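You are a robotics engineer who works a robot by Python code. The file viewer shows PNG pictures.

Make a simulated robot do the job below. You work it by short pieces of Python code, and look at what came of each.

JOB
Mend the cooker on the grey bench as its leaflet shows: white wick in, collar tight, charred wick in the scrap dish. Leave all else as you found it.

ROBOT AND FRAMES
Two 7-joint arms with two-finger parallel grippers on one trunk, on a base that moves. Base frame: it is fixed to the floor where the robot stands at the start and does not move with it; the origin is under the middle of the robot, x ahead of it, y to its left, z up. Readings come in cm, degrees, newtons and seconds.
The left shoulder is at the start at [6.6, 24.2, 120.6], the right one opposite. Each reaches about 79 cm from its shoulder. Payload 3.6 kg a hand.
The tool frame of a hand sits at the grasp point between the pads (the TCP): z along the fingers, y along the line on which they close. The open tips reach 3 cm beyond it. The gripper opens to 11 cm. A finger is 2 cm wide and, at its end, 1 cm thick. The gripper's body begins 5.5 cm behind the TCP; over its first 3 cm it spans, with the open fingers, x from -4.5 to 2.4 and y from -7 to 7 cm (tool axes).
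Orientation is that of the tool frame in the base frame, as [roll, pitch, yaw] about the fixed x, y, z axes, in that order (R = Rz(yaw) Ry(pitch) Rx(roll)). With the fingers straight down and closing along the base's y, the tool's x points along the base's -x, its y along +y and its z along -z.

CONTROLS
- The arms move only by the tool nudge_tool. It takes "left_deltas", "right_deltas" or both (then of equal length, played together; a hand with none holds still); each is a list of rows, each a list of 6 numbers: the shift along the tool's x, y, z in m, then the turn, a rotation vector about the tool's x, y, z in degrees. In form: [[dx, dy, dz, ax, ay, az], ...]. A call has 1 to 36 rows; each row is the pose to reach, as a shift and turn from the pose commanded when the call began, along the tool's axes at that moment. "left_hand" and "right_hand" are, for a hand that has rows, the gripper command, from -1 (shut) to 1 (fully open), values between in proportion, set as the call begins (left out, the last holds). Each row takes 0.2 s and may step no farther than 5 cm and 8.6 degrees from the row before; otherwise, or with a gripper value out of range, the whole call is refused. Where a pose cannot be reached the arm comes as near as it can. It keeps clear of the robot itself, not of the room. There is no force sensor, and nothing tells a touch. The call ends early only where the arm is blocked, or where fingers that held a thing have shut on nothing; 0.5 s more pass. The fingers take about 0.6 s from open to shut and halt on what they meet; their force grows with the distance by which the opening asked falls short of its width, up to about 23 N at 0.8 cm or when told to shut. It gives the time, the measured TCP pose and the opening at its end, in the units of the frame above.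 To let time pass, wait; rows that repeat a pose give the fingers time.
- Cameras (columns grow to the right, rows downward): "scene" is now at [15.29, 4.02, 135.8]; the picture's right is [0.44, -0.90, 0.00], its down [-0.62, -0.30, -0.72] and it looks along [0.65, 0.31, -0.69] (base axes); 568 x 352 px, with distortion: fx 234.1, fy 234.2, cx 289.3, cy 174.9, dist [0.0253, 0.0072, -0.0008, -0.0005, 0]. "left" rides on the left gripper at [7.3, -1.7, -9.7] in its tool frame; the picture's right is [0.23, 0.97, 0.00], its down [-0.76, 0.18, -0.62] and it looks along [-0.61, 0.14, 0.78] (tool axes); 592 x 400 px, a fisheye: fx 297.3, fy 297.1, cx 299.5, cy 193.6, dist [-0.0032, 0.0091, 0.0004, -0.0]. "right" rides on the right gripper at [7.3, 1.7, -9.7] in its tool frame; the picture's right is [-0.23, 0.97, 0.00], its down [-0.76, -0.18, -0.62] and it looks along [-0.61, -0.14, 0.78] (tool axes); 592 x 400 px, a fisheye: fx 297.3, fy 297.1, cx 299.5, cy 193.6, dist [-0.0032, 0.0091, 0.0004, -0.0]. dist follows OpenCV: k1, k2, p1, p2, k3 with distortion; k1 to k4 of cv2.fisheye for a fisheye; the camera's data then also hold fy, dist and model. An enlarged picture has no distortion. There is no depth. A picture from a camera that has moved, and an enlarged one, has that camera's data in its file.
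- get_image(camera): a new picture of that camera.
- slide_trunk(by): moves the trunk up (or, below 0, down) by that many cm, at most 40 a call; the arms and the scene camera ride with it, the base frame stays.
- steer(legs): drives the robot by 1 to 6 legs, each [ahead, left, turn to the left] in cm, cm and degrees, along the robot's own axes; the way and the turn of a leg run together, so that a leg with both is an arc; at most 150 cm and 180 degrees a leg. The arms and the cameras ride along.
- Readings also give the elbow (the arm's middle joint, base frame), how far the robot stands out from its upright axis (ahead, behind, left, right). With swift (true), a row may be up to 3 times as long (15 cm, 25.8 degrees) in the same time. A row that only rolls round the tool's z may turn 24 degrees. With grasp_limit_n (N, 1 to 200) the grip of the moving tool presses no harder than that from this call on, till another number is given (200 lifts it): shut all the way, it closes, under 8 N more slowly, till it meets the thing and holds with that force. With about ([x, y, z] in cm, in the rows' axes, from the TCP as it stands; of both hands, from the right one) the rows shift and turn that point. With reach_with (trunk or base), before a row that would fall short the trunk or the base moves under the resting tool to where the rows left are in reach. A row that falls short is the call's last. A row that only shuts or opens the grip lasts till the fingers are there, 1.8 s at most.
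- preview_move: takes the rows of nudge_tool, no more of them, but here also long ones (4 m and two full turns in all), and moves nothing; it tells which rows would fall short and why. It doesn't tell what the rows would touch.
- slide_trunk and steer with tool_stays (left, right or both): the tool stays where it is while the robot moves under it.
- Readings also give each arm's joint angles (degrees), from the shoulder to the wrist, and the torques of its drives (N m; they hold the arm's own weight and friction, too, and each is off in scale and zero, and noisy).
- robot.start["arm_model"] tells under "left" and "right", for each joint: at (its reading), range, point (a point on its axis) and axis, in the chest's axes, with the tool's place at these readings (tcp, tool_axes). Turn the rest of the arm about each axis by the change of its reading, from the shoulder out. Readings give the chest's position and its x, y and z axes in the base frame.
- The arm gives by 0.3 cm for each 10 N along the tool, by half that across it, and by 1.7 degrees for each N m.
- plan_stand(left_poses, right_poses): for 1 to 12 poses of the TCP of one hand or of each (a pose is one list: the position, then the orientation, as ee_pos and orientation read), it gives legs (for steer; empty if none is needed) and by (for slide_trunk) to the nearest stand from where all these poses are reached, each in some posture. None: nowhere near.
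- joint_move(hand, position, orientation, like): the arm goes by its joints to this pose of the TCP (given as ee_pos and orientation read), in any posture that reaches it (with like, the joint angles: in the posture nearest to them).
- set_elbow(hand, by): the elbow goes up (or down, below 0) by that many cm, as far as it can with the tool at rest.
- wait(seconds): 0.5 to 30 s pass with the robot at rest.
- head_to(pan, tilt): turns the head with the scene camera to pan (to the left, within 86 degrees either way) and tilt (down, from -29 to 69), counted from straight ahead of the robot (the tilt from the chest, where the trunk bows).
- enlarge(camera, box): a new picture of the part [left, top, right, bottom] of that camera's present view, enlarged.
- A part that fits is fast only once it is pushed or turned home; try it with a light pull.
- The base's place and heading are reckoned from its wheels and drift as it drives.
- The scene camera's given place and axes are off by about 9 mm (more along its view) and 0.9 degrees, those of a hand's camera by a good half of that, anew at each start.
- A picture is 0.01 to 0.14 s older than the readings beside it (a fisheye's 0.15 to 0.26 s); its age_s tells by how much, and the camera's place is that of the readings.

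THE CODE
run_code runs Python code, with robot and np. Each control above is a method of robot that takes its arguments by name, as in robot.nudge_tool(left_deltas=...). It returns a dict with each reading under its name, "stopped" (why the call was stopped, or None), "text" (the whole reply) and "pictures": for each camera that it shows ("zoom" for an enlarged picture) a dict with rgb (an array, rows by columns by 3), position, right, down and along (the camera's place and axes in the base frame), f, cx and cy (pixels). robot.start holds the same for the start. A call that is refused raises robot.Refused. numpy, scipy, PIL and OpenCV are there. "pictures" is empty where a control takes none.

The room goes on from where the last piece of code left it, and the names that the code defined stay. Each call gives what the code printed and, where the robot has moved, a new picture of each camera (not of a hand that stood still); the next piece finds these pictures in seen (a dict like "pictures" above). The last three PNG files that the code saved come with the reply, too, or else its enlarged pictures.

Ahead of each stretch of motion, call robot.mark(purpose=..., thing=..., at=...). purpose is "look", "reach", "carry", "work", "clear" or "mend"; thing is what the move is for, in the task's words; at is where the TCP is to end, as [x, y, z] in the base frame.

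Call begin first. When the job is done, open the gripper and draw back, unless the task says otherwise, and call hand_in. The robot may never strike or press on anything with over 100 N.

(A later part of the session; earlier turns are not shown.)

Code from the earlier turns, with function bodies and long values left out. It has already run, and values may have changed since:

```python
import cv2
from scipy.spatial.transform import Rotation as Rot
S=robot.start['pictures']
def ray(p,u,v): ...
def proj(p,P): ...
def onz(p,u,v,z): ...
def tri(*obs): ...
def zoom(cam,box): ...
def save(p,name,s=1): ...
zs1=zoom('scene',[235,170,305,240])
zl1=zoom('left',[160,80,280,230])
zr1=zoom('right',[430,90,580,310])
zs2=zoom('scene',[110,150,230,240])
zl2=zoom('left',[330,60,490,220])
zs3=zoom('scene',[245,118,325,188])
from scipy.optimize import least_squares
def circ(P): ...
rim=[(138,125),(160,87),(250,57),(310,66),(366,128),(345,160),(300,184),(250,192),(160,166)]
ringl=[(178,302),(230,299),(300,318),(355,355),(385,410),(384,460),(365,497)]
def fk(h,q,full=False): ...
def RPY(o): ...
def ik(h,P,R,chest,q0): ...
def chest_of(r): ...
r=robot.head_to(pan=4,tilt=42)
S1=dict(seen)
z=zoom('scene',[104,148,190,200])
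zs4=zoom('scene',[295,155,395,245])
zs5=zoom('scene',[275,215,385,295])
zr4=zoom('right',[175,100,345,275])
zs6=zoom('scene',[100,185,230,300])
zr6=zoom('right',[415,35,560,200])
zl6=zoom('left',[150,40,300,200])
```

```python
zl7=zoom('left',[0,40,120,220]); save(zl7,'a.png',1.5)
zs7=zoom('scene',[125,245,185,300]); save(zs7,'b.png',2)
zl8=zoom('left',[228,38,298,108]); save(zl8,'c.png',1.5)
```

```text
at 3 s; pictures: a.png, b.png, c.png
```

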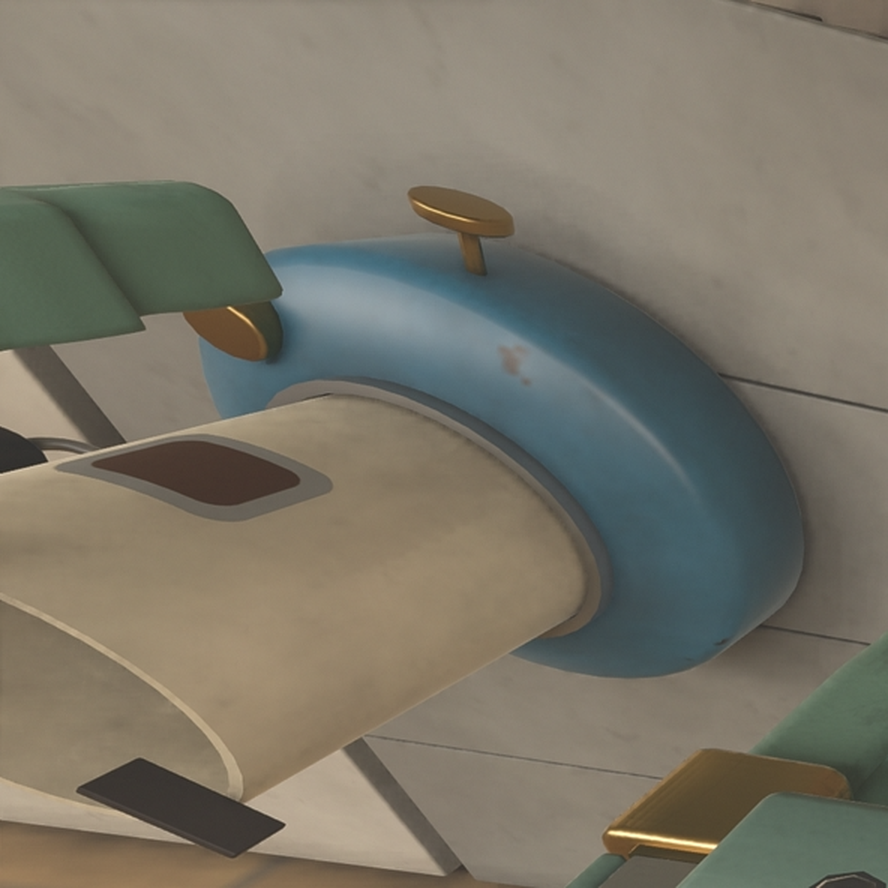

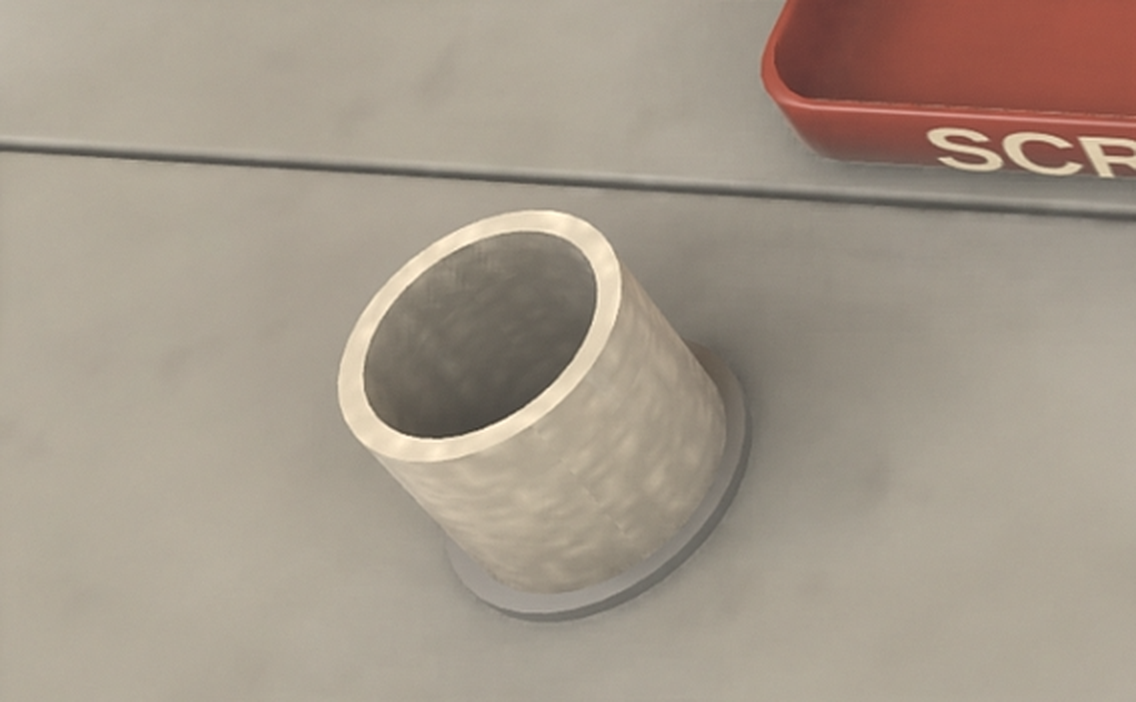

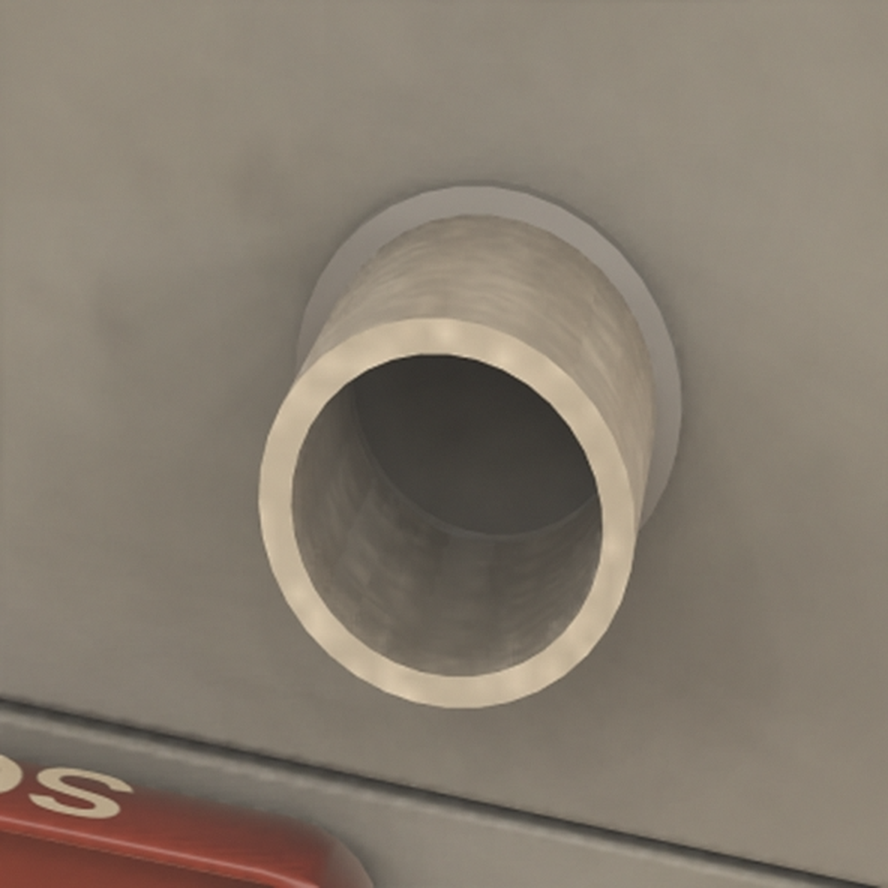

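```python
from scipy.ndimage import map_coordinates, gaussian_filter
def axes(p): return np.array([p['right'],p['down'],p['along']],float).T
def tag(p,cam,raw,stamp): p['cam']=cam;p['R0']=axes(raw);p['stamp']=stamp;return p
for p in (zs1,zs2,zs3): tag(p,'scene',S['scene'],0)
for p in (zl1,zl2): tag(p,'left',S['left'],0)
tag(zr1,'right',S['right'],0)
for p in (zs4,zs5,zs6,zs7): tag(p,'scene',S1['scene'],1)
for p in (zl6,zl7,zl8): tag(p,'left',S1['left'],1)
for p in (zr4,zr6): tag(p,'right',S1['right'],1)
def zoom(cam,box):
    g=robot.get_image(camera=cam); raw=g['pictures'][cam]
    p=robot.enlarge(camera=cam,box=[int(round(b)) for b in box])['pictures']['zoom']
    return tag(p,cam,raw,STAMP[0])
STAMP=[1]
PAR={'c_scene':np.zeros(6),'c_left':np.zeros(6),'c_right':np.zeros(6),'odo':np.zeros(3)}
PRI={'c_scene':(np.zeros(6),np.array([.45,.45,.7,.52,.52,.52])),'c_left':(np.zeros(6),np.array([.27,.27,.4,.3,.3,.3])),'c_right':(np.zeros(6),np.array([.27,.27,.4,.3,.3,.3])),'odo':(np.zeros(3),np.array([.5,.5,.5]))}
def rv(w): return cv2.Rodrigues(np.radians(np.array(w,float)))[0]
def cor(p,PAR_=None):
    A=PAR if PAR_ is None else PAR_
    c=A['c_'+p['cam']];R0=p['R0']
    pos=np.array(p['position'])+R0@c[:3];R=rv(R0@c[3:])@axes(p)
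    k='n_%s_%s'%(p['cam'],p['stamp'])
    if k in A: pos=pos+A[k][:3];R=rv(A[k][3:])@R
    if p['stamp']==0:
        o=A['odo'];Q=rv([0,0,o[2]]);pos=Q@pos+[o[0],o[1],0];R=Q@R
    q=dict(p);q.update(position=pos,right=R[:,0],down=R[:,1],along=R[:,2]);return q
def rays(p,uv):
    uv=np.atleast_2d(uv);w=np.c_[(uv[:,0]-p['cx'])/p['f'],(uv[:,1]-p['cy'])/p.get('fy',p['f']),np.ones(len(uv))]@axes(p).T
    return w/np.linalg.norm(w,axis=1)[:,None]
OBS=[]
def reg(p):
    k='n_%s_%s'%(p['cam'],p['stamp'])
    if k not in PAR: PAR[k]=np.zeros(6);PRI[k]=(np.zeros(6),np.array([.07,.07,.05,.06,.06,.06]))
def addpt(name,*obs):
    for p,u,v,s in obs: reg(p);OBS.append(('pt',name,p,np.array([(u+.5)/s-.5,(v+.5)/s-.5])))
    if name not in PAR: PAR[name]=tri(*[(p,u/s,v/s) for p,u,v,s in obs])[0]
def addcirc(xy,z,r,p,uv): reg(p);OBS.append(('ci',(xy,z,r),p,np.array(uv,float)))
def circres(q,uv,c,r):
    o=q['position'];w=rays(q,uv);t=(c[2]-o[2])/w[:,2];P=o+w*t[:,None];d=P-c;n=d/np.linalg.norm(d,axis=1)[:,None]
    tg=np.cross([0,0,1],n);m=np.cross(w,tg);m/=np.linalg.norm(m,axis=1)[:,None]
    return (np.linalg.norm(d,axis=1)-r)*np.abs((m*n).sum(1))
def resid(o,A,cache):
    kind,name,p,uv=o
    if id(p) not in cache: cache[id(p)]=cor(p,A)
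    q=cache[id(p)]
    if kind=='pt':
        w=rays(q,uv)[0];d=A[name]-q['position'];return (d-w*(w@d))/0.06
    if kind=='ci':
        return circres(q,uv,np.r_[A[name[0]],A[name[1]]],A[name[2]][0])/0.03*np.sqrt(min(1,5/len(uv)))
    if kind=='fn': return name(q,uv,A)
def solve(show=True):
    keys=list(PAR);sz=[len(PAR[k]) for k in keys];ix=np.cumsum([0]+sz)
    un=lambda x:{k:x[ix[i]:ix[i+1]] for i,k in enumerate(keys)}
    def f(x):
        A=un(x);cache={}
        return np.concatenate([(A[k]-m)/s for k,(m,s) in PRI.items()]+[resid(o,A,cache) for o in OBS])
    s=least_squares(f,np.concatenate([np.array(PAR[k],float) for k in keys]),loss='soft_l1',f_scale=2.5,max_nfev=25)
    PAR.update(un(s.x));sd=un(np.sqrt(np.diag(np.linalg.pinv(s.jac.T@s.jac))))
    if show:
        for k in keys:
            if not k.startswith('n_') and (show is True or k in show): print(k,PAR[k].round(2),'+-',sd[k].round(2))
        print('cost',round(s.cost,1),[(o[1],o[2]['cam'],o[2]['stamp'],round(float(np.linalg.norm(resid(o,PAR,{}))),1)) for o in OBS if np.linalg.norm(resid(o,PAR,{}))>2.2])
def snap(p,uv,s=1,closed=False,n=30,w=3.0):
    uv=(np.array(uv,float)+.5)/s-.5
    (cx,cy),(a,b),an=cv2.fitEllipseDirect(uv.astype(np.float32));a/=2;b/=2;an=np.radians(an)
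    Q=np.array([[np.cos(an),-np.sin(an)],[np.sin(an),np.cos(an)]])
    l=(uv-[cx,cy])@Q;ts=np.unwrap(np.arctan2(l[:,1]/b,l[:,0]/a))
    t=np.linspace(0,2*np.pi,n,endpoint=False) if closed else np.linspace(ts[0],ts[-1],n)
    P=np.c_[a*np.cos(t),b*np.sin(t)]@Q.T+[cx,cy];N=np.c_[np.cos(t)/a,np.sin(t)/b]@Q.T;N/=np.linalg.norm(N,axis=1)[:,None]
    return edge(p,P,N,w)
def edge(p,P,N,w):
    im=gaussian_filter(p['rgb'].astype(float),(.7,.7,0));d=np.arange(-w,w+.01,.1);out=[]
    for x,nn in zip(P,N):
        L=x+d[:,None]*nn
        pr=np.stack([map_coordinates(im[...,c],[L[:,1],L[:,0]],order=1,mode='nearest') for c in range(3)],1)
        g=np.linalg.norm(gaussian_filter(pr,(5,0),order=(1,0),mode='nearest'),axis=1);out.append(L[np.argmax(g)])
    return np.array(out)
def setp(**k):
    for a,b in k.items(): PAR[a]=np.atleast_1d(np.array(b,float))
setp(W=[35,60.7],Wz=85.8,Wro=2.25,Wri=1.85,Wfz=80.3,Wfr=2.6,C=[55.5,26.3],ringz=88,ringr=6,CH=[55.4,26.2],CHz=103,CHr=5.36)
addcirc('W','Wz','Wri',zl8,snap(zl8,[(291,500),(335,393),(440,353),(560,412),(603,535),(555,645),(460,677),(335,615)],1.5,True))
addcirc('W','Wz','Wri',zs7,snap(zs7,[(364,380),(410,285),(530,231),(597,290),(550,385),(440,438)],2,True))
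addcirc('W','Wz','Wri',zr6,snap(zr6,[(507,365),(545,295),(620,259),(654,290),(615,358),(540,395)],1.5,True))
addcirc('W','Wz','Wri',zl2,snap(zl2,[(374,225),(392,187),(433,170),(461,195),(443,234),(402,250)],1,True))
addcirc('W','Wz','Wri',zs2,snap(zs2,[(121,203),(135,183),(163,174),(178,184),(165,204),(137,213)],1,True,w=2))
addcirc('W','Wz','Wro',zl8,snap(zl8,[(275,420),(258,500),(300,630),(380,693),(460,709),(560,680),(625,590)],1.5))
addpt('dot',(zs1,219,162,1),(zl1,341,257,1),(zr1,228,181,1),(zs5,315,355,2),(zr4,542,324,1.5),(zl7,526,380,1.5))
addpt('knob',(zs1,222,284,1),(zl1,275,85,1),(zr1,166,101,1),(zs5,386,629,2),(zr4,405,83,1.5),(zl7,461,205,1.5))
addpt('leafc',(zl2,67,534,1),(zr1,455,229,1),(zl6,278,802,1.5),(zr6,42,871,1.5))
addpt('finO',(zs3,181,30,1),(zr1,454,538,1),(zs4,270,71,2),(zl7,236,857,1.5))
addpt('fin2O',(zs3,394,86,1),(zs4,703,156,2))
addpt('cap',(zs1,389,180,1),(zs5,702,361,2))
addpt('htop',(zs3,444,238,1),(zs4,819,418,2))
addcirc('C','ringz','ringr',zr4,snap(zr4,[(210,570),(235,505),(300,450),(410,423),(520,447),(610,510),(653,600),(640,655)],1.5))
addcirc('C','ringz','ringr',zs5,snap(zs5,[(465,297),(530,304),(600,294),(670,258),(715,205),(731,145)],2))
addcirc('C','ringz','ringr',zl1,snap(zl1,ringl))
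addcirc('C','ringz','ringr',zl7,snap(zl7,[(335,380),(420,400),(500,449),(565,513),(600,580),(590,620),(555,637)],1.5))
addcirc('CH','CHz','CHr',zs4,snap(zs4,[(241,225),(275,155),(420,101),(560,130),(665,262),(620,350),(480,398),(340,365)],2,True))
addcirc('CH','CHz','CHr',zs3,snap(zs3,rim,1,True))
import time;t=time.time();solve();print(time.time()-t)
```

```text
c_scene [-0.07 -0.19 -0.25  0.08 -0.06 -0.27] +- [0.25 0.26 0.3  0.2  0.2  0.16]
c_left [-0.23  0.18  0.46 -0.38  0.25  0.18] +- [0.25 0.21 0.29 0.2  0.17 0.17]
c_right [ 0.01 -0.32 -0.45  0.17  0.07 -0.1 ] +- [0.19 0.2  0.3  0.21 0.19 0.17]
odo [-0.    0.33 -0.11] +- [0.13 0.23 0.08]
W [35.19 61.34] +- [0.28 0.29]
Wz [85.72] +- [0.47]
Wro [2.25] +- [0.03]
Wri [1.85] +- [0.02]
Wfz [86.34] +- [0.]
Wfr [-16.64] +- [0.]
C [55.91 26.81] +- [0.41 0.24]
ringz [88.7] +- [0.46]
ringr [6.04] +- [0.06]
CH [55.85 26.86] +- [0.4  0.24]
CHz [102.91] +- [0.36]
CHr [5.46] +- [0.06]
dot [48.05 30.02 87.02] +- [0.35 0.22 0.47]
knob [42.91 26.78 84.46] +- [0.31 0.23 0.49]
leafc [61.84 54.78 80.47] +- [0.48 0.28 0.54]
finO [ 59.29  32.67 104.39] +- [0.43 0.22 0.35]
fin2O [ 59.22  21.01 104.5 ] +- [0.47 0.28 0.38]
cap [50.03 20.67 88.41] +- [0.38 0.27 0.5 ]
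htop [55.9  16.71 99.25] +- [0.43 0.3  0.41]
cost 51.8 [('dot', 'scene', 0, 2.3), (('C', 'ringz', 'ringr'), 'left', 0, 8.5), (('CH', 'CHz', 'CHr'), 'scene', 1, 2.3)]
2.513916254043579
at 3 s; pictures: none, as the robot has not moved
```

```python
OBS[:]=[o for o in OBS if not(o[0]=='ci' and o[2] is zl1)]
PAR.pop('Wfz');PAR.pop('Wfr');solve(['W','Wz','C','CH','CHz','ringz','htop','leafc'])
q=cor(zs4);o,w=ray(q,763/2,572/2);t=np.linalg.norm(PAR['htop'][:2]-o[:2])/np.linalg.norm(w[:2]);print('handle bottom',o+w*t)
print('bench right edge',onz(q,840/2,27/2,80.2),onz(q,1080/2,700/2,80.2))
sr=cor(tag(dict(S1['right']),'right',S1['right'],1));print('corner',onz(sr,75,103,80.2))
from scipy.spatial.transform import Slerp
LAST={}
def upd(r): LAST.update({k:v for k,v in r.items() if k not in('pictures',)})
upd(r)
CMD={h:(np.array(r[h+'_ee_pos'],float),RPY(r[h+'_orientation'])) for h in('left','right')}
def ori(yaw,tilt=0):
    # yaw 0: camera toward the robot (-x); tilt>0: fingers point away from the camera's side
    return rv([0,0,yaw])@np.diag([-1.,1,-1])@rv([0,-tilt,0])
def ang(A,B): return np.degrees(np.linalg.norm(Rot.from_matrix(A.T@B).as_rotvec()))
def path(h,wps,v=4.2,w=7.8,rad=4,n=None,start=None):
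    P=[(start or CMD[h])[0]]+[np.array(a,float) for a,b in wps];Rs=[(start or CMD[h])[1]]
    for a,b in wps: Rs.append(Rs[-1] if b is None else b)
    L=[max(np.linalg.norm(P[i+1]-P[i])/v,ang(Rs[i],Rs[i+1])/w,1e-3) for i in range(len(P)-1)]
    s=np.r_[0,np.cumsum(L)];T=s[-1];P=np.array(P);sl=Slerp(s,Rot.from_matrix(np.array(Rs)))
    N=n or int(np.ceil(T+1.9))
    sp=np.minimum(1,np.minimum((np.arange(N)+1)/2.6,(N-np.arange(N))/3.0));ts=np.clip(np.cumsum(sp)/sp.sum()*T,0,T)
    out=[]
    for t in ts:
        hw=min(rad/v,t,T-t);tt=np.linspace(t-hw,t+hw,11).clip(0,T)
        out.append((np.array([np.interp(tt,s,P[:,k]).mean() for k in range(3)]),sl(tt).mean().as_matrix()))
    return out
def rows(h,poses):
    p0,R0=CMD[h]
    return [[float(x) for x in np.r_[R0.T@(p-p0)/100,np.degrees(Rot.from_matrix(R0.T@R).as_rotvec())]] for p,R in poses]
def g(cm): return float(np.clip(cm/11*2-1,-1,1))
ERR={'left':[],'right':[]}
def play(left=None,right=None,lg=None,rg=None,pre=False,**kw):
    ps={h:list(x) for h,x in(('left',left),('right',right)) if x is not None};N=max(map(len,ps.values()))
    a={}
    for h in ps: ps[h]+=[ps[h][-1]]*(N-len(ps[h]));a[h+'_deltas']=rows(h,ps[h])
    if pre: print(N,'rows:',robot.preview_move(**a)['text']);return
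    if lg is not None:a['left_hand']=g(lg)
    if rg is not None:a['right_hand']=g(rg)
    r=robot.nudge_tool(**a,**kw);upd(r);STAMP[0]+=1
    if r['stopped']: print('STOPPED',r['text'])
    for h in ps:
        m=np.array(r[h+'_ee_pos']);M=RPY(r[h+'_orientation'])
        CMD[h]=(m,M) if r['stopped'] else ps[h][-1]
        e=np.r_[m-ps[h][-1][0],np.degrees(Rot.from_matrix(M@ps[h][-1][1].T).as_rotvec())];ERR[h].append(e)
        print(h,'t',r['clock'],'pos',m,'err',e.round(2),'open',r[h+'_opening'],'\n   q',r[h+'_joint angles'],'\n   tq',r[h+'_joint torques'])
    return r
H=PAR['htop'].copy();RH=ori(90,20);GH=np.array([H[0],H[1],96.0]);preH=GH-RH[:,2]*9
pr=path('right',[([43,18,110],ori(55,10)),(GH-RH[:,2]*13,RH),(preH,RH)])
play(right=pr,pre=True)
```

```text
W [35.22 61.38] +- [0.28 0.28]
Wz [85.52] +- [0.47]
C [56.07 26.68] +- [0.41 0.24]
ringz [88.53] +- [0.46]
CH [55.95 26.75] +- [0.41 0.24]
CHz [102.85] +- [0.36]
leafc [61.98 54.79 80.22] +- [0.48 0.28 0.54]
htop [55.99 16.55 99.19] +- [0.43 0.3  0.42]
cost 18.1 [('dot', 'scene', 0, 2.6), (('CH', 'CHz', 'CHr'), 'scene', 1, 2.2)]
handle bottom [55.95768696 16.42004848 92.4425884 ]
bench right edge [100.37352931  12.29241114  80.2       ] [63.59399594  3.38031432 80.2       ]
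corner [40.79174207 -1.60990024 80.2       ]
14 rows: every row is in reach
at 3 s; pictures: scene
```

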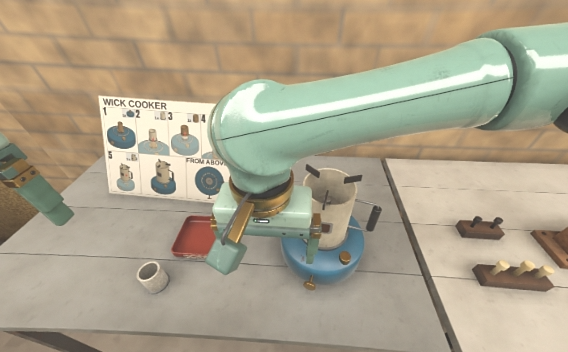

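```python
robot.mark(purpose='reach',thing='chimney of the cooker',at=GH.round(1).tolist())
pr=path('right',[([44,17,108],ori(55,12)),(preH,RH)])
r=play(right=pr,rg=6)
zr9=zoom('right',[170,90,450,330]);save(zr9,'a.png',1.5)
zs9=zoom('scene',[275,155,405,295]);save(zs9,'b.png',2)
```

```text
right t 6.8 pos [ 56.21  13.46 104.57] err [ 0.22 -0.01  0.11 -0.1  -0.19 -0.07] open 5.97 
   q [85.9, 50.6, -71.8, 108.6, 122.9, -98.8, 10.1] 
   tq [13.88, 1.13, 8.31, 0.6, 0.32, 0.2, -0.03]
at 7 s; pictures: scene, right, a.png, b.png
```

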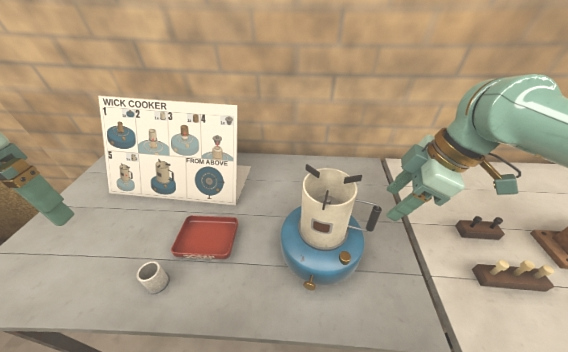

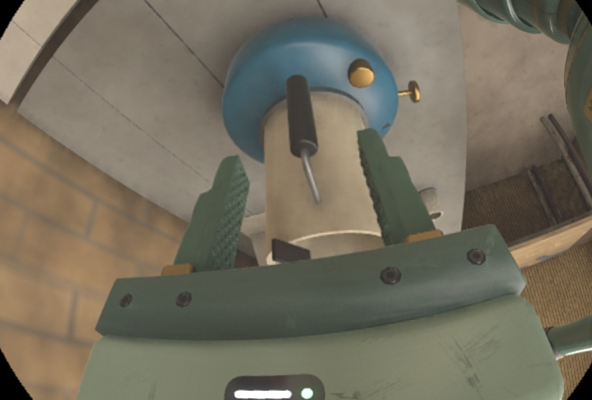

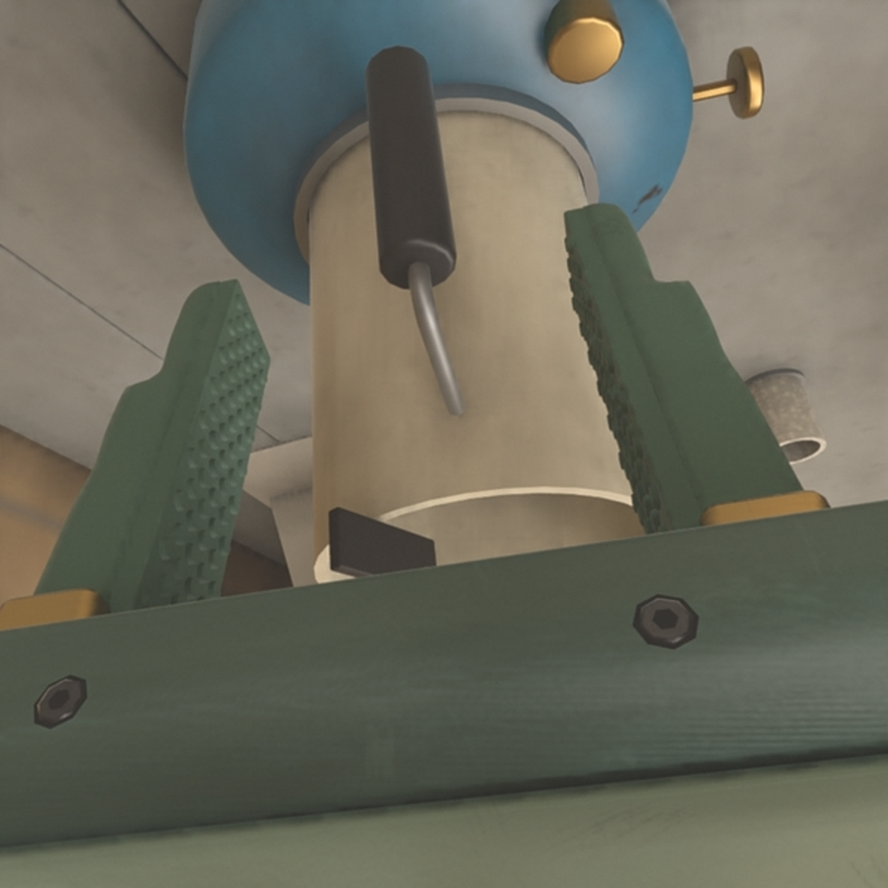

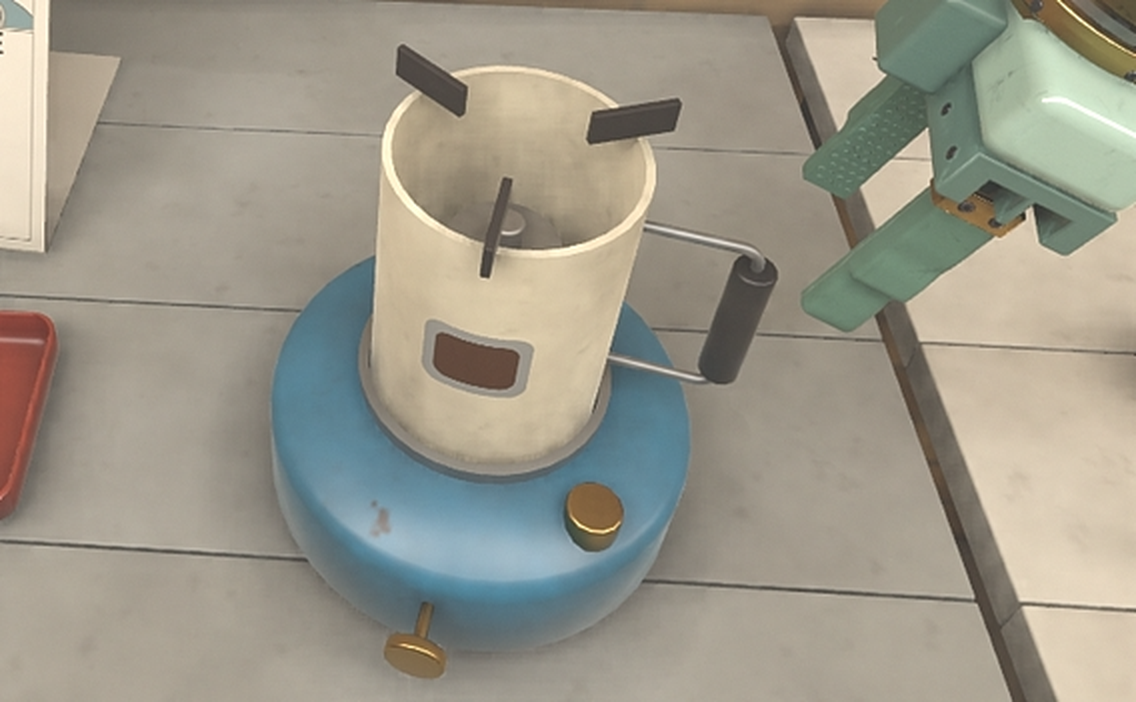

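```python
addpt('htop',(zr9,418,268,1.5),(zs9,756,271,2))
addpt('cap',(zr9,585,50,1.5),(zs9,595,507,2))
addpt('fin2O',(zs9,680,100,2),(zr9,334,570,1.5))
addpt('wire',(zr9,456,411,1.5),(zs9,644,226,2))
addpt('dot',(zs9,374,504,2));addpt('knob',(zs9,415,660,2));addpt('finO',(zs9,402,45,2));addpt('leafc',(zs9,45,251,2))
addcirc('C','ringz','ringr',zr9,snap(zr9,[(440,98),(480,99),(520,108),(555,125),(583,153),(597,190)],1.5,w=2,n=12))
addcirc('C','ringz','ringr',zr9,snap(zr9,[(303,252),(294,225),(298,192),(315,162),(340,138),(362,124)],1.5,w=2,n=12))
solve(['c_scene','c_right','c_left','W','Wz','C','CH','CHz','ringz','ringr','htop','leafc','wire','cap'])
def tool(h): return np.array(LAST[h+'_ee_pos'],float),RPY(LAST[h+'_orientation'])
def intool(h,p,u,v,zt):
    o,w=ray(cor(p),u,v);P,R=tool(h);o=R.T@(o-P);w=R.T@w;return (o+w*(zt-o[2])/w[2]).round(2)
print(intool('right',zr9,237/1.5,280/1.5,3),intool('right',zr9,565/1.5,212/1.5,3),intool('right',zr9,270/1.5,360/1.5,3))
P,R=tool('right');print(R.T@(zr9['position']-P), R.T@(PAR['htop']-P))
```

```text
c_scene [-0.09 -0.25 -0.37  0.08 -0.07 -0.39] +- [0.18 0.22 0.29 0.17 0.17 0.14]
c_left [-0.02  0.19  0.51 -0.35  0.2   0.06] +- [0.19 0.19 0.22 0.18 0.15 0.15]
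c_right [ 0.08 -0.3  -0.48  0.15  0.02 -0.21] +- [0.12 0.18 0.21 0.17 0.17 0.15]
W [35.21 61.47] +- [0.16 0.16]
Wz [85.57] +- [0.25]
C [56.06 26.82] +- [0.09 0.1 ]
ringz [88.63] +- [0.25]
ringr [6.07] +- [0.03]
CH [56.02 26.88] +- [0.13 0.1 ]
CHz [102.86] +- [0.24]
leafc [61.99 54.91 80.28] +- [0.15 0.15 0.29]
cap [50.26 20.63 88.15] +- [0.11 0.11 0.26]
htop [56.03 16.67 99.23] +- [0.11 0.13 0.24]
wire [ 56.02  21.37 100.38] +- [0.11 0.13 0.24]
cost 21.9 [('dot', 'scene', 0, 3.0), (('CH', 'CHz', 'CHr'), 'scene', 1, 2.2)]
[ 1.05 -2.77  3.  ] [1.07 3.27 3.  ] [-0.83 -2.77  3.  ]
[ 7.34345558  1.74650565 -9.59849353] [-1.19887703  0.20282007  6.11086365]
at 7 s; pictures: none, as the robot has not moved
```

```python
def mount(h):
    s=1 if h=='right' else -1;a=np.radians(13.17)*s;t=np.radians(38.56)
    rr=np.array([-np.sin(a),np.cos(a),0]);al=np.array([-np.sin(t)*np.cos(a),-np.sin(t)*np.sin(a),np.cos(t)])
    return np.array([7.3,1.71*s,-9.68]),np.array([rr,np.cross(al,rr),al]).T
def toolof(p):
    m,M=mount(p['cam']);U,_,Vt=np.linalg.svd(p['R0']@M.T);R=U@Vt;return np.array(p['position'])-R@m,R
print(toolof(zr9)[0],CMD['right'][0],toolof(zr4)[0],toolof(zl8)[0],CMD['left'][0])
zf1=zoom('right',[200,130,280,210]);zf2=zoom('right',[330,105,410,185])
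zf3=zoom('left',[145,85,225,165]);zf4=zoom('left',[375,130,455,210])
save(np.hstack([zf1['rgb'],zf2['rgb']]),'a.png');save(np.hstack([zf3['rgb'],zf4['rgb']]),'b.png')
print(toolof(zf3)[0])
```

```text
[ 56.14339573  13.46414084 104.4970012 ] [ 55.98803417  13.47382663 104.45723359] [ 37.84252516  32.6813751  106.35609016] [ 29.50028705  64.07184414 114.00178337] [ 29.52  64.29 113.86]
[ 29.50031144  64.06247683 114.00201886]
at 7 s; pictures: a.png, b.png
```

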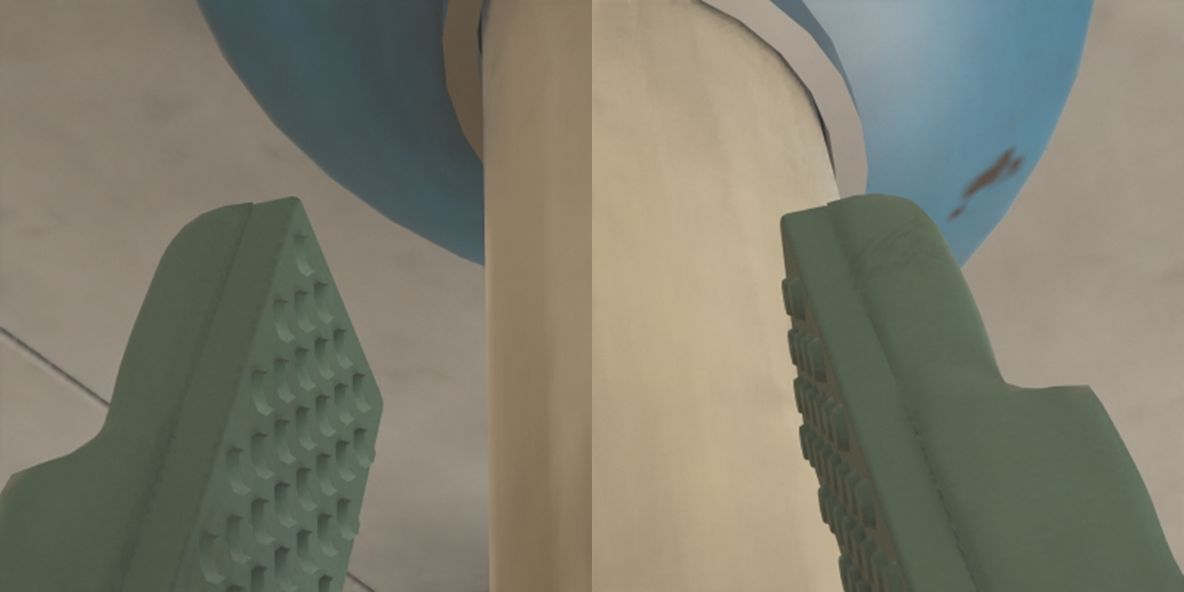

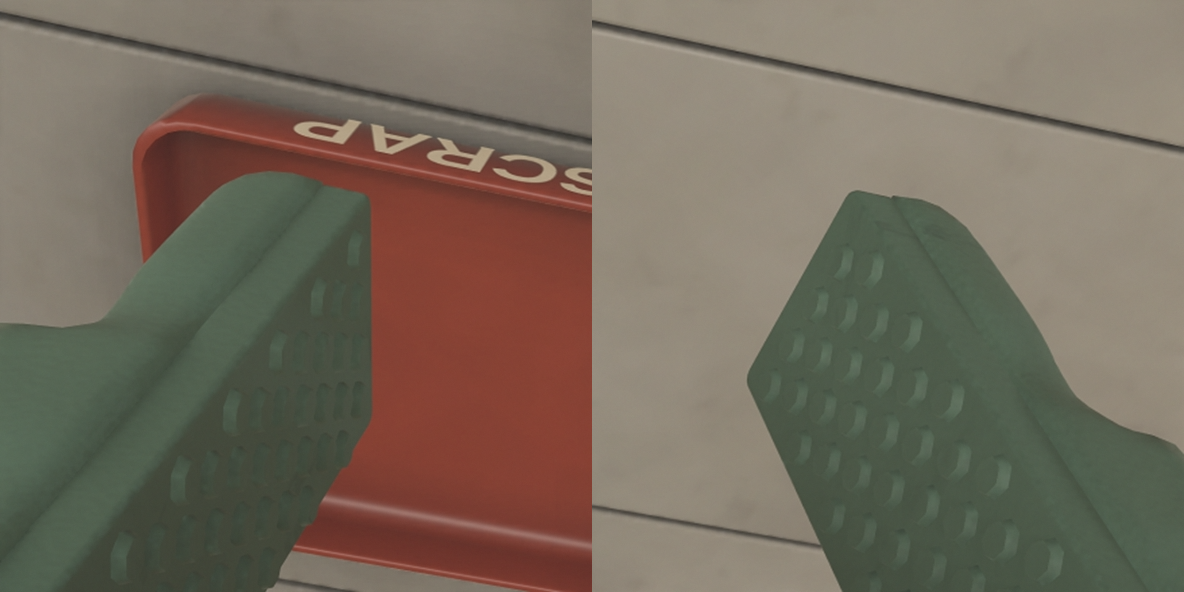

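```python
setp(tip=[1.0,0.05,3.0]);PRI['tip']=(np.array([1.0,0.05,3.0]),np.array([.1,.05,.1]))
def addtip(p,u,v,sx,sy,op):
    P,R=toolof(p);pp=dict(p);pp['stamp']='x'
    def fn(q,uv,A):
        t=A['tip'];X=P+R@[sx*t[0],sy*(op/2+t[1]),t[2]];w=rays(q,uv)[0];d=X-q['position'];return (d-w*(w@d))/0.03
    OBS.append(('fn',fn,pp,np.array([u,v],float)))
addtip(zf1,299,196,1,-1,5.98);addtip(zf1,384,402,-1,-1,5.98);addtip(zf2,780-592,215,1,1,5.98)
addtip(zf3,370,195,1,-1,11.02);addtip(zf3,372,418,-1,-1,11.02);addtip(zf4,852-592,189,1,1,11.02);addtip(zf4,745-592,378,-1,1,11.02)
addtip(zr4,156/1.5,338/1.5,1,-1,11.02);addtip(zr4,224/1.5,466/1.5,-1,-1,11.02)
solve(['c_scene','c_right','c_left','W','Wz','C','CH','CHz','ringz','ringr','htop','leafc','wire','cap','tip'])
```

```text
c_scene [ 0.09 -0.33 -0.45  0.12 -0.12 -0.41] +- [0.15 0.16 0.16 0.16 0.14 0.1 ]
c_left [-0.29  0.26  0.33 -0.38  0.3   0.05] +- [0.04 0.07 0.1  0.16 0.12 0.08]
c_right [-0.06 -0.22 -0.6   0.09  0.06 -0.21] +- [0.04 0.07 0.12 0.16 0.13 0.1 ]
W [35.24 61.27] +- [0.08 0.07]
Wz [85.8] +- [0.13]
C [56.11 26.7 ] +- [0.07 0.07]
ringz [88.82] +- [0.12]
ringr [6.07] +- [0.02]
CH [56.05 26.76] +- [0.11 0.07]
CHz [103.04] +- [0.14]
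leafc [62.01 54.76 80.51] +- [0.13 0.09 0.17]
cap [50.32 20.52 88.33] +- [0.08 0.08 0.14]
htop [56.09 16.56 99.4 ] +- [0.09 0.09 0.12]
wire [ 56.08  21.25 100.54] +- [0.09 0.1  0.12]
tip [0.96 0.05 3.02] +- [0.01 0.03 0.09]
cost 25.5 [('dot', 'scene', 0, 2.9), (('CH', 'CHz', 'CHr'), 'scene', 1, 2.3)]
at 7 s; pictures: none, as the robot has not moved
```

```python
o,w=ray(cor(zs4),439/2,343/2);t=np.linalg.norm(PAR['C']-o[:2])/np.linalg.norm(w[:2]);print('spreader knob top',o+w*t)
CMD['right']=(CMD['right'][0]+[.15,0,.05],CMD['right'][1])
CMD['left']=(np.array([29.52,64.15,113.95]),CMD['left'][1])
GH=np.array([56.09,16.56,96.2])
r=play(right=path('right',[(GH,RH)],v=3),rg=4)
r=play(right=[CMD['right']],rg=0)
z=zoom('right',[170,90,450,330]);save(z,'a.png',1.5);print(toolof(z)[0]);zg0=z
z=zoom('scene',[275,155,405,295]);save(z,'b.png',2)
```

```text
spreader knob top [56.11558076 26.5763404  98.93621384]
right t 8.2 pos [56.23 16.84 96.14] err [ 0.14  0.28 -0.06 -0.1  -0.09  0.07] open 3.97 
   q [75.9, 44.7, -73.8, 105.3, 108.7, -90.2, 7.1] 
   tq [13.39, 2.51, 8.16, 2.32, 0.07, 0.37, 0.05]
right t 8.8 pos [56.19 16.82 96.11] err [ 0.1   0.26 -0.09 -0.    0.   -0.  ] open 1.77 
   q [75.9, 44.8, -73.8, 105.4, 108.7, -90.1, 7.1] 
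   tq [12.82, 2.1, 8.0, 2.22, 0.28, 0.25, -0.09]
[55.94137157 16.77086589 96.20603662]
at 9 s; pictures: scene, right, a.png, b.png
```

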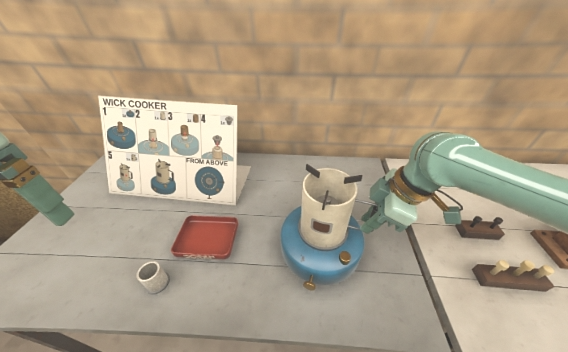

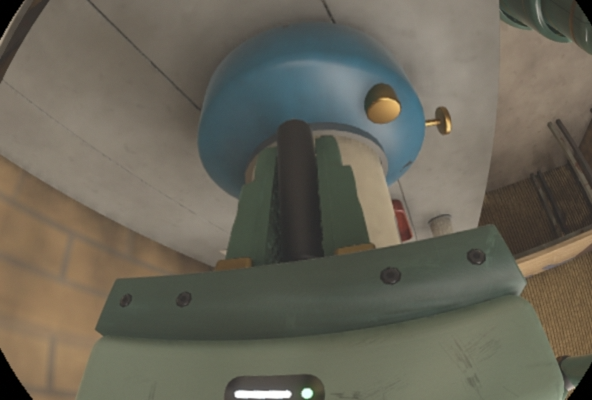

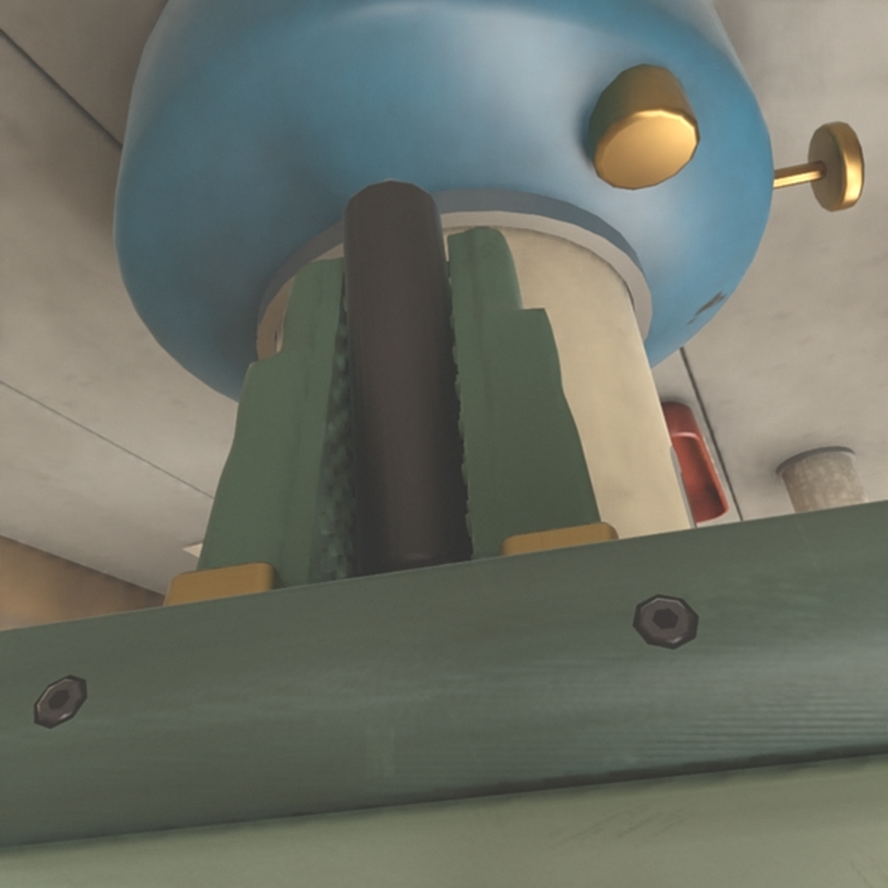

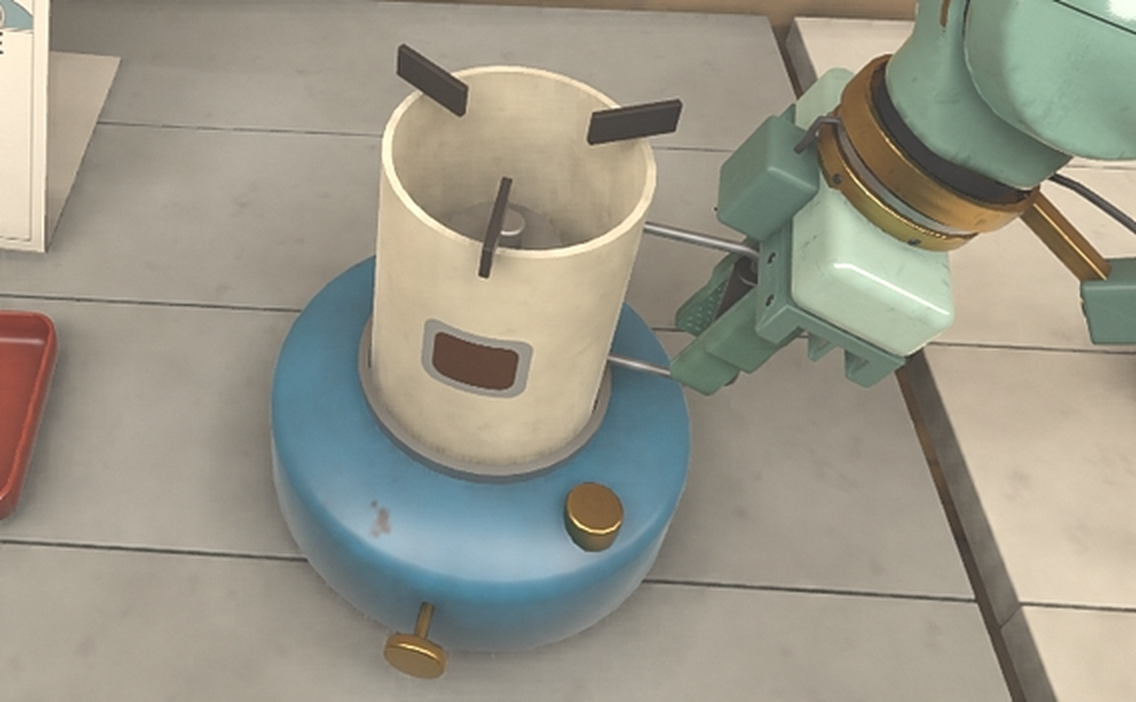

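```python
robot.mark(purpose='carry',thing='chimney',at=[47.6,-2.4,88.6])
r=play(right=path('right',[(GH+[0,0,13.5],RH)],v=2.5))
zg1=zoom('right',[170,50,450,330]);save(zg1,'a.png',1.5);print(toolof(zg1)[0])
zs10=zoom('scene',[275,155,405,295]);save(zs10,'b.png',2)
zs11=zoom('scene',[295,185,355,250]);save(zs11,'c.png',2)
```

```text
right t 10.8 pos [ 56.14  16.64 109.57] err [ 0.05  0.08 -0.13 -0.6  -0.1   0.17] open 1.77 
   q [94.4, 44.5, -73.1, 105.2, 129.7, -104.0, 16.9] 
   tq [15.59, 0.81, 9.58, -0.28, 0.32, 0.63, -0.05]
[ 56.06144668  16.68842201 109.73368763]
at 11 s; pictures: scene, right, a.png, b.png, c.png
```

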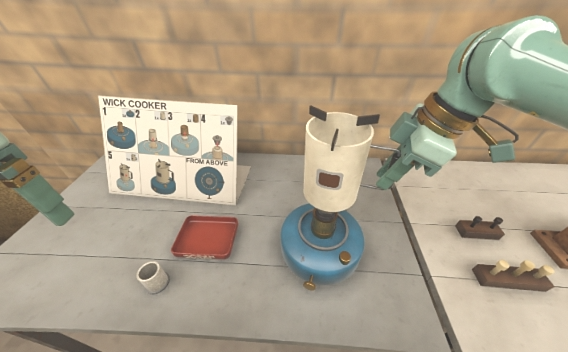

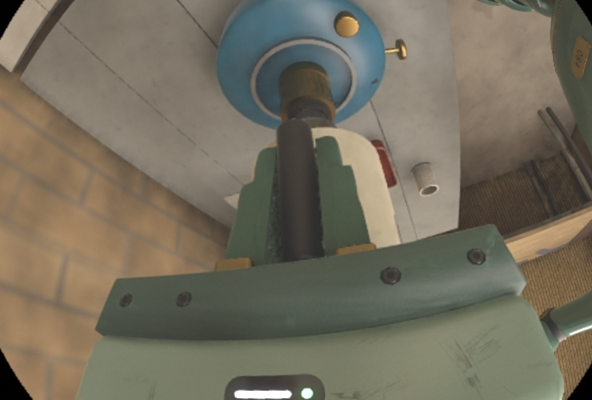

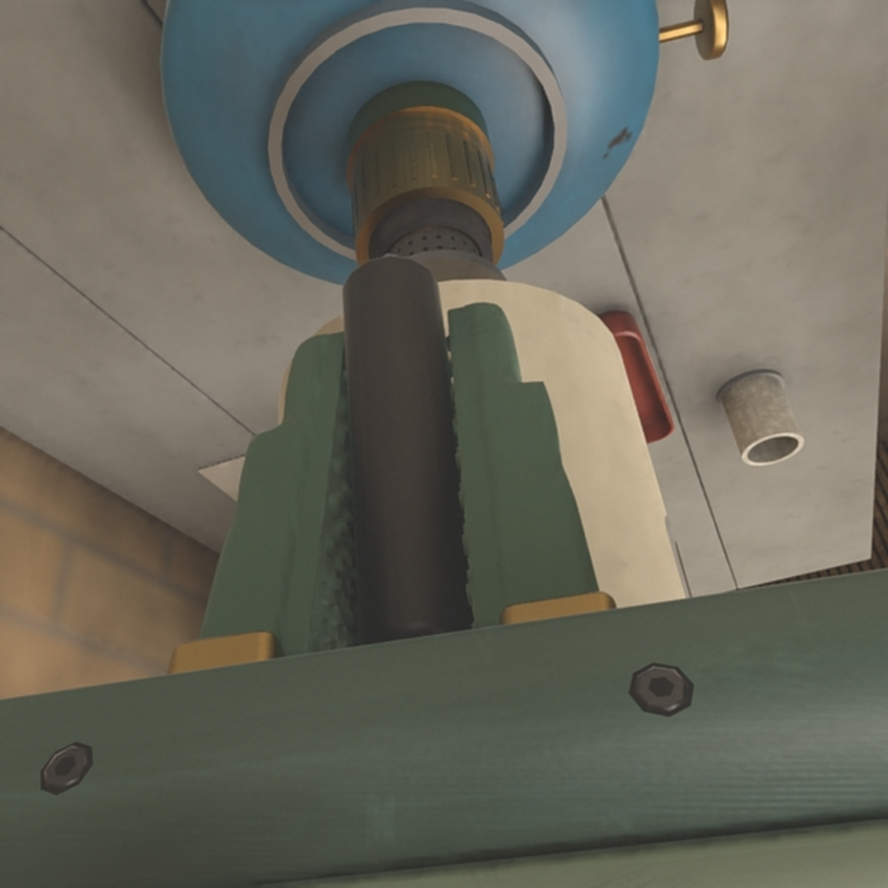

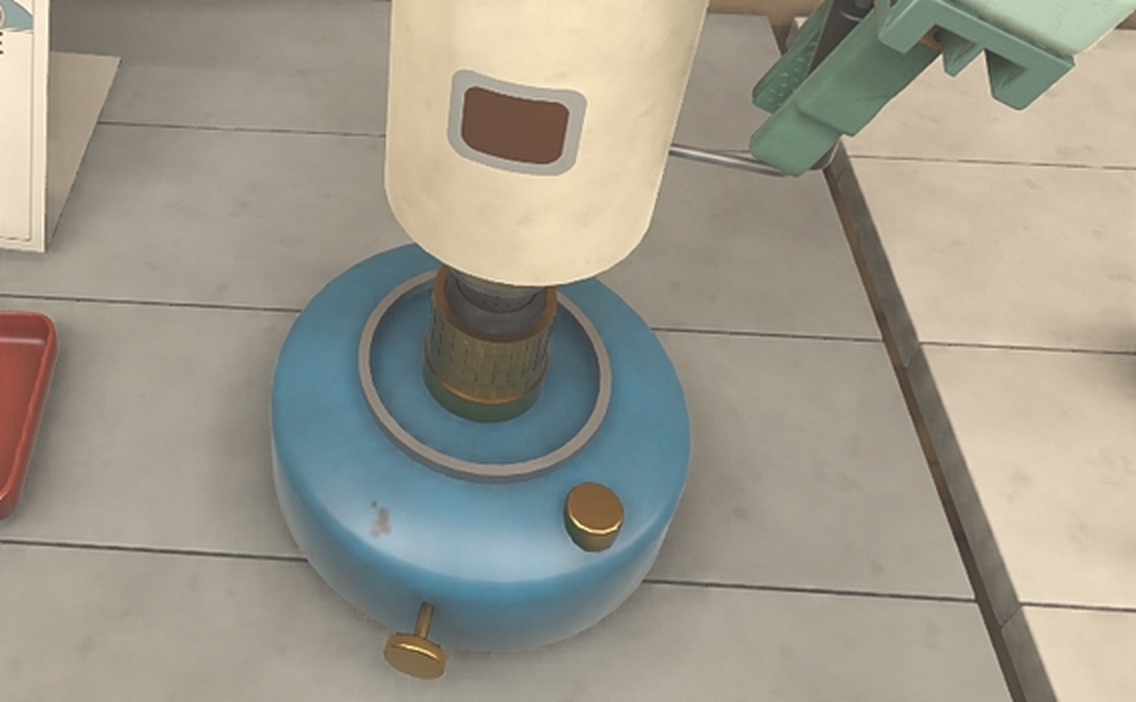

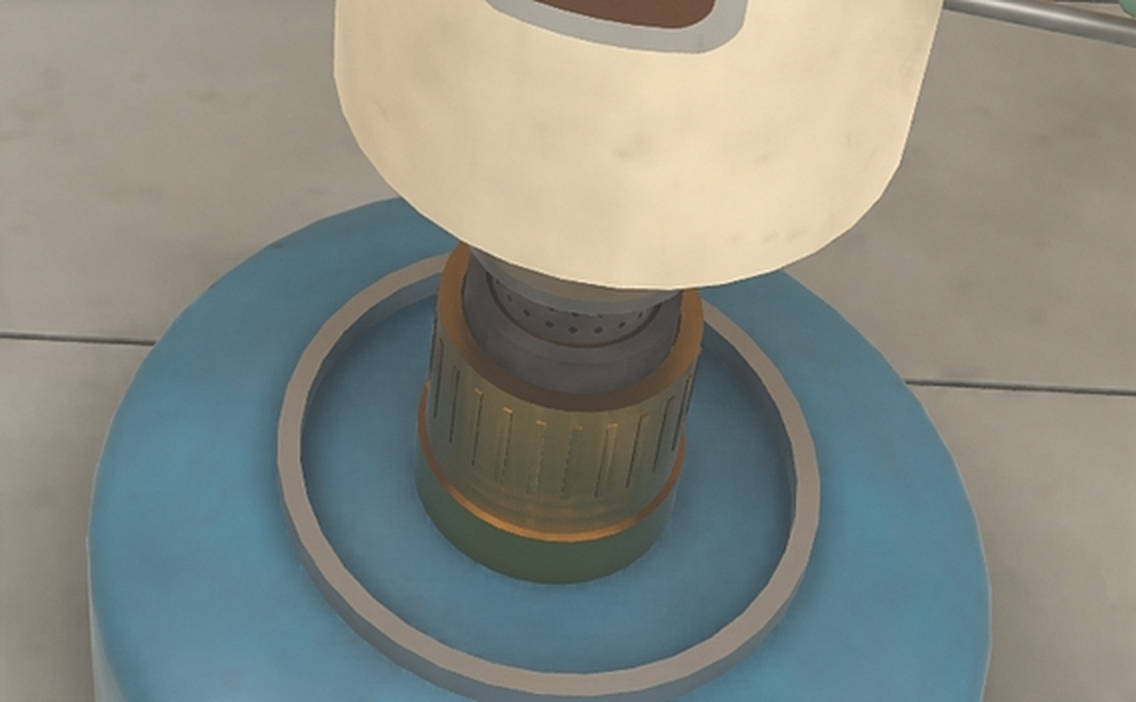

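```python
def fitc(views,x0,fix={}):
    # horizontal circle x,y,z,r from [(pic,uv)]
    fr=[i for i in range(4) if i not in fix]
    def full(x):
        a=np.array(x0,float);a[fr]=x
        for i,v in fix.items():a[i]=v
        return a
    qs=[(cor(p),np.array(uv,float)) for p,uv in views]
    s=least_squares(lambda x:np.concatenate([circres(q,uv,full(x)[:3],full(x)[3]) for q,uv in qs]),np.array(x0,float)[fr],loss='soft_l1',f_scale=.03)
    return full(s.x).round(2),round(float(np.sqrt(np.mean(s.fun**2))),3)
b1=snap(zs11,[(338,105),(375,177),(465,243),(560,277),(680,290),(790,264),(865,215),(900,165)],2)
b2=snap(zg1,[(442,280),(480,279),(520,284),(560,294),(595,315),(617,345)],1.5)
print('chimney foot',fitc([(zs11,b1),(zg1,b2)],[56,26.7,101,5.46]))
setp(ringri=5.6)
addcirc('C','ringz','ringri',zs11,snap(zs11,[(435,277),(370,308),(320,370),(301,445),(325,540),(410,635),(540,676),(680,652),(765,580),(798,480),(775,400),(715,328)],2))
addcirc('C','ringz','ringri',zg1,snap(zg1,[(350,247),(305,210),(282,155),(296,90),(345,42),(420,21),(495,40),(543,90),(553,145),(538,188),(508,224)],1.5))
addpt('dot',(zg1,604,157,1.5))
solve(['C','ringz','ringri','leafc','W','Wz'])
print('wick foot',fitc([(zs7,snap(zs7,[(490,612),(550,622),(620,606),(690,557),(735,495),(751,430)],2))],[*PAR['W'],80.4,2.6],{0:PAR['W'][0],1:PAR['W'][1]}))
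print('wick flange top',fitc([(zl8,snap(zl8,[(300,335),(345,240),(470,185),(600,238),(675,360),(660,505)],1.5)),(zs7,snap(zs7,[(490,604),(550,613),(620,595),(690,540),(733,475),(746,420)],2,w=2))],[*PAR['W'],80.4,2.6]))
C=PAR['C']
print('collar top',fitc([(zs11,snap(zs11,[(452,255),(438,305),(460,362),(510,398),(585,412),(655,397),(695,355),(704,310)],2)),(zg1,snap(zg1,[(357,250),(367,218),(395,195),(430,187),(470,197),(497,222),(505,250)],1.5))],[*C,94,2.7]))
print('collar foot',fitc([(zs11,snap(zs11,[(417,495),(440,540),(490,572),(555,584),(620,570),(662,535)],2)),(zg1,snap(zg1,[(350,125),(368,98),(395,84),(425,81),(460,92),(483,118)],1.5))],[*C,88,2.9]))
```

```text
chimney foot (array([ 56.05,  26.64, 101.43,   5.46]), 0.035)
W [35.22 61.28] +- [0.08 0.07]
Wz [85.85] +- [0.13]
C [56.11 26.71] +- [0.06 0.06]
ringz [88.81] +- [0.11]
leafc [61.96 54.78 80.55] +- [0.12 0.09 0.17]
ringri [5.58] +- [0.02]
cost 27.7 [('dot', 'scene', 0, 3.2), (('CH', 'CHz', 'CHr'), 'scene', 1, 2.3)]
wick foot (array([35.22, 61.28, 80.04,  2.56]), 0.008)
wick flange top (array([35.23, 61.29, 80.45,  2.58]), 0.006)
collar top (array([56.12, 26.73, 94.11,  2.81]), 0.042)
collar foot (array([56.11, 26.71, 88.09,  2.97]), 0.006)
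at 11 s; pictures: none, as the robot has not moved
```

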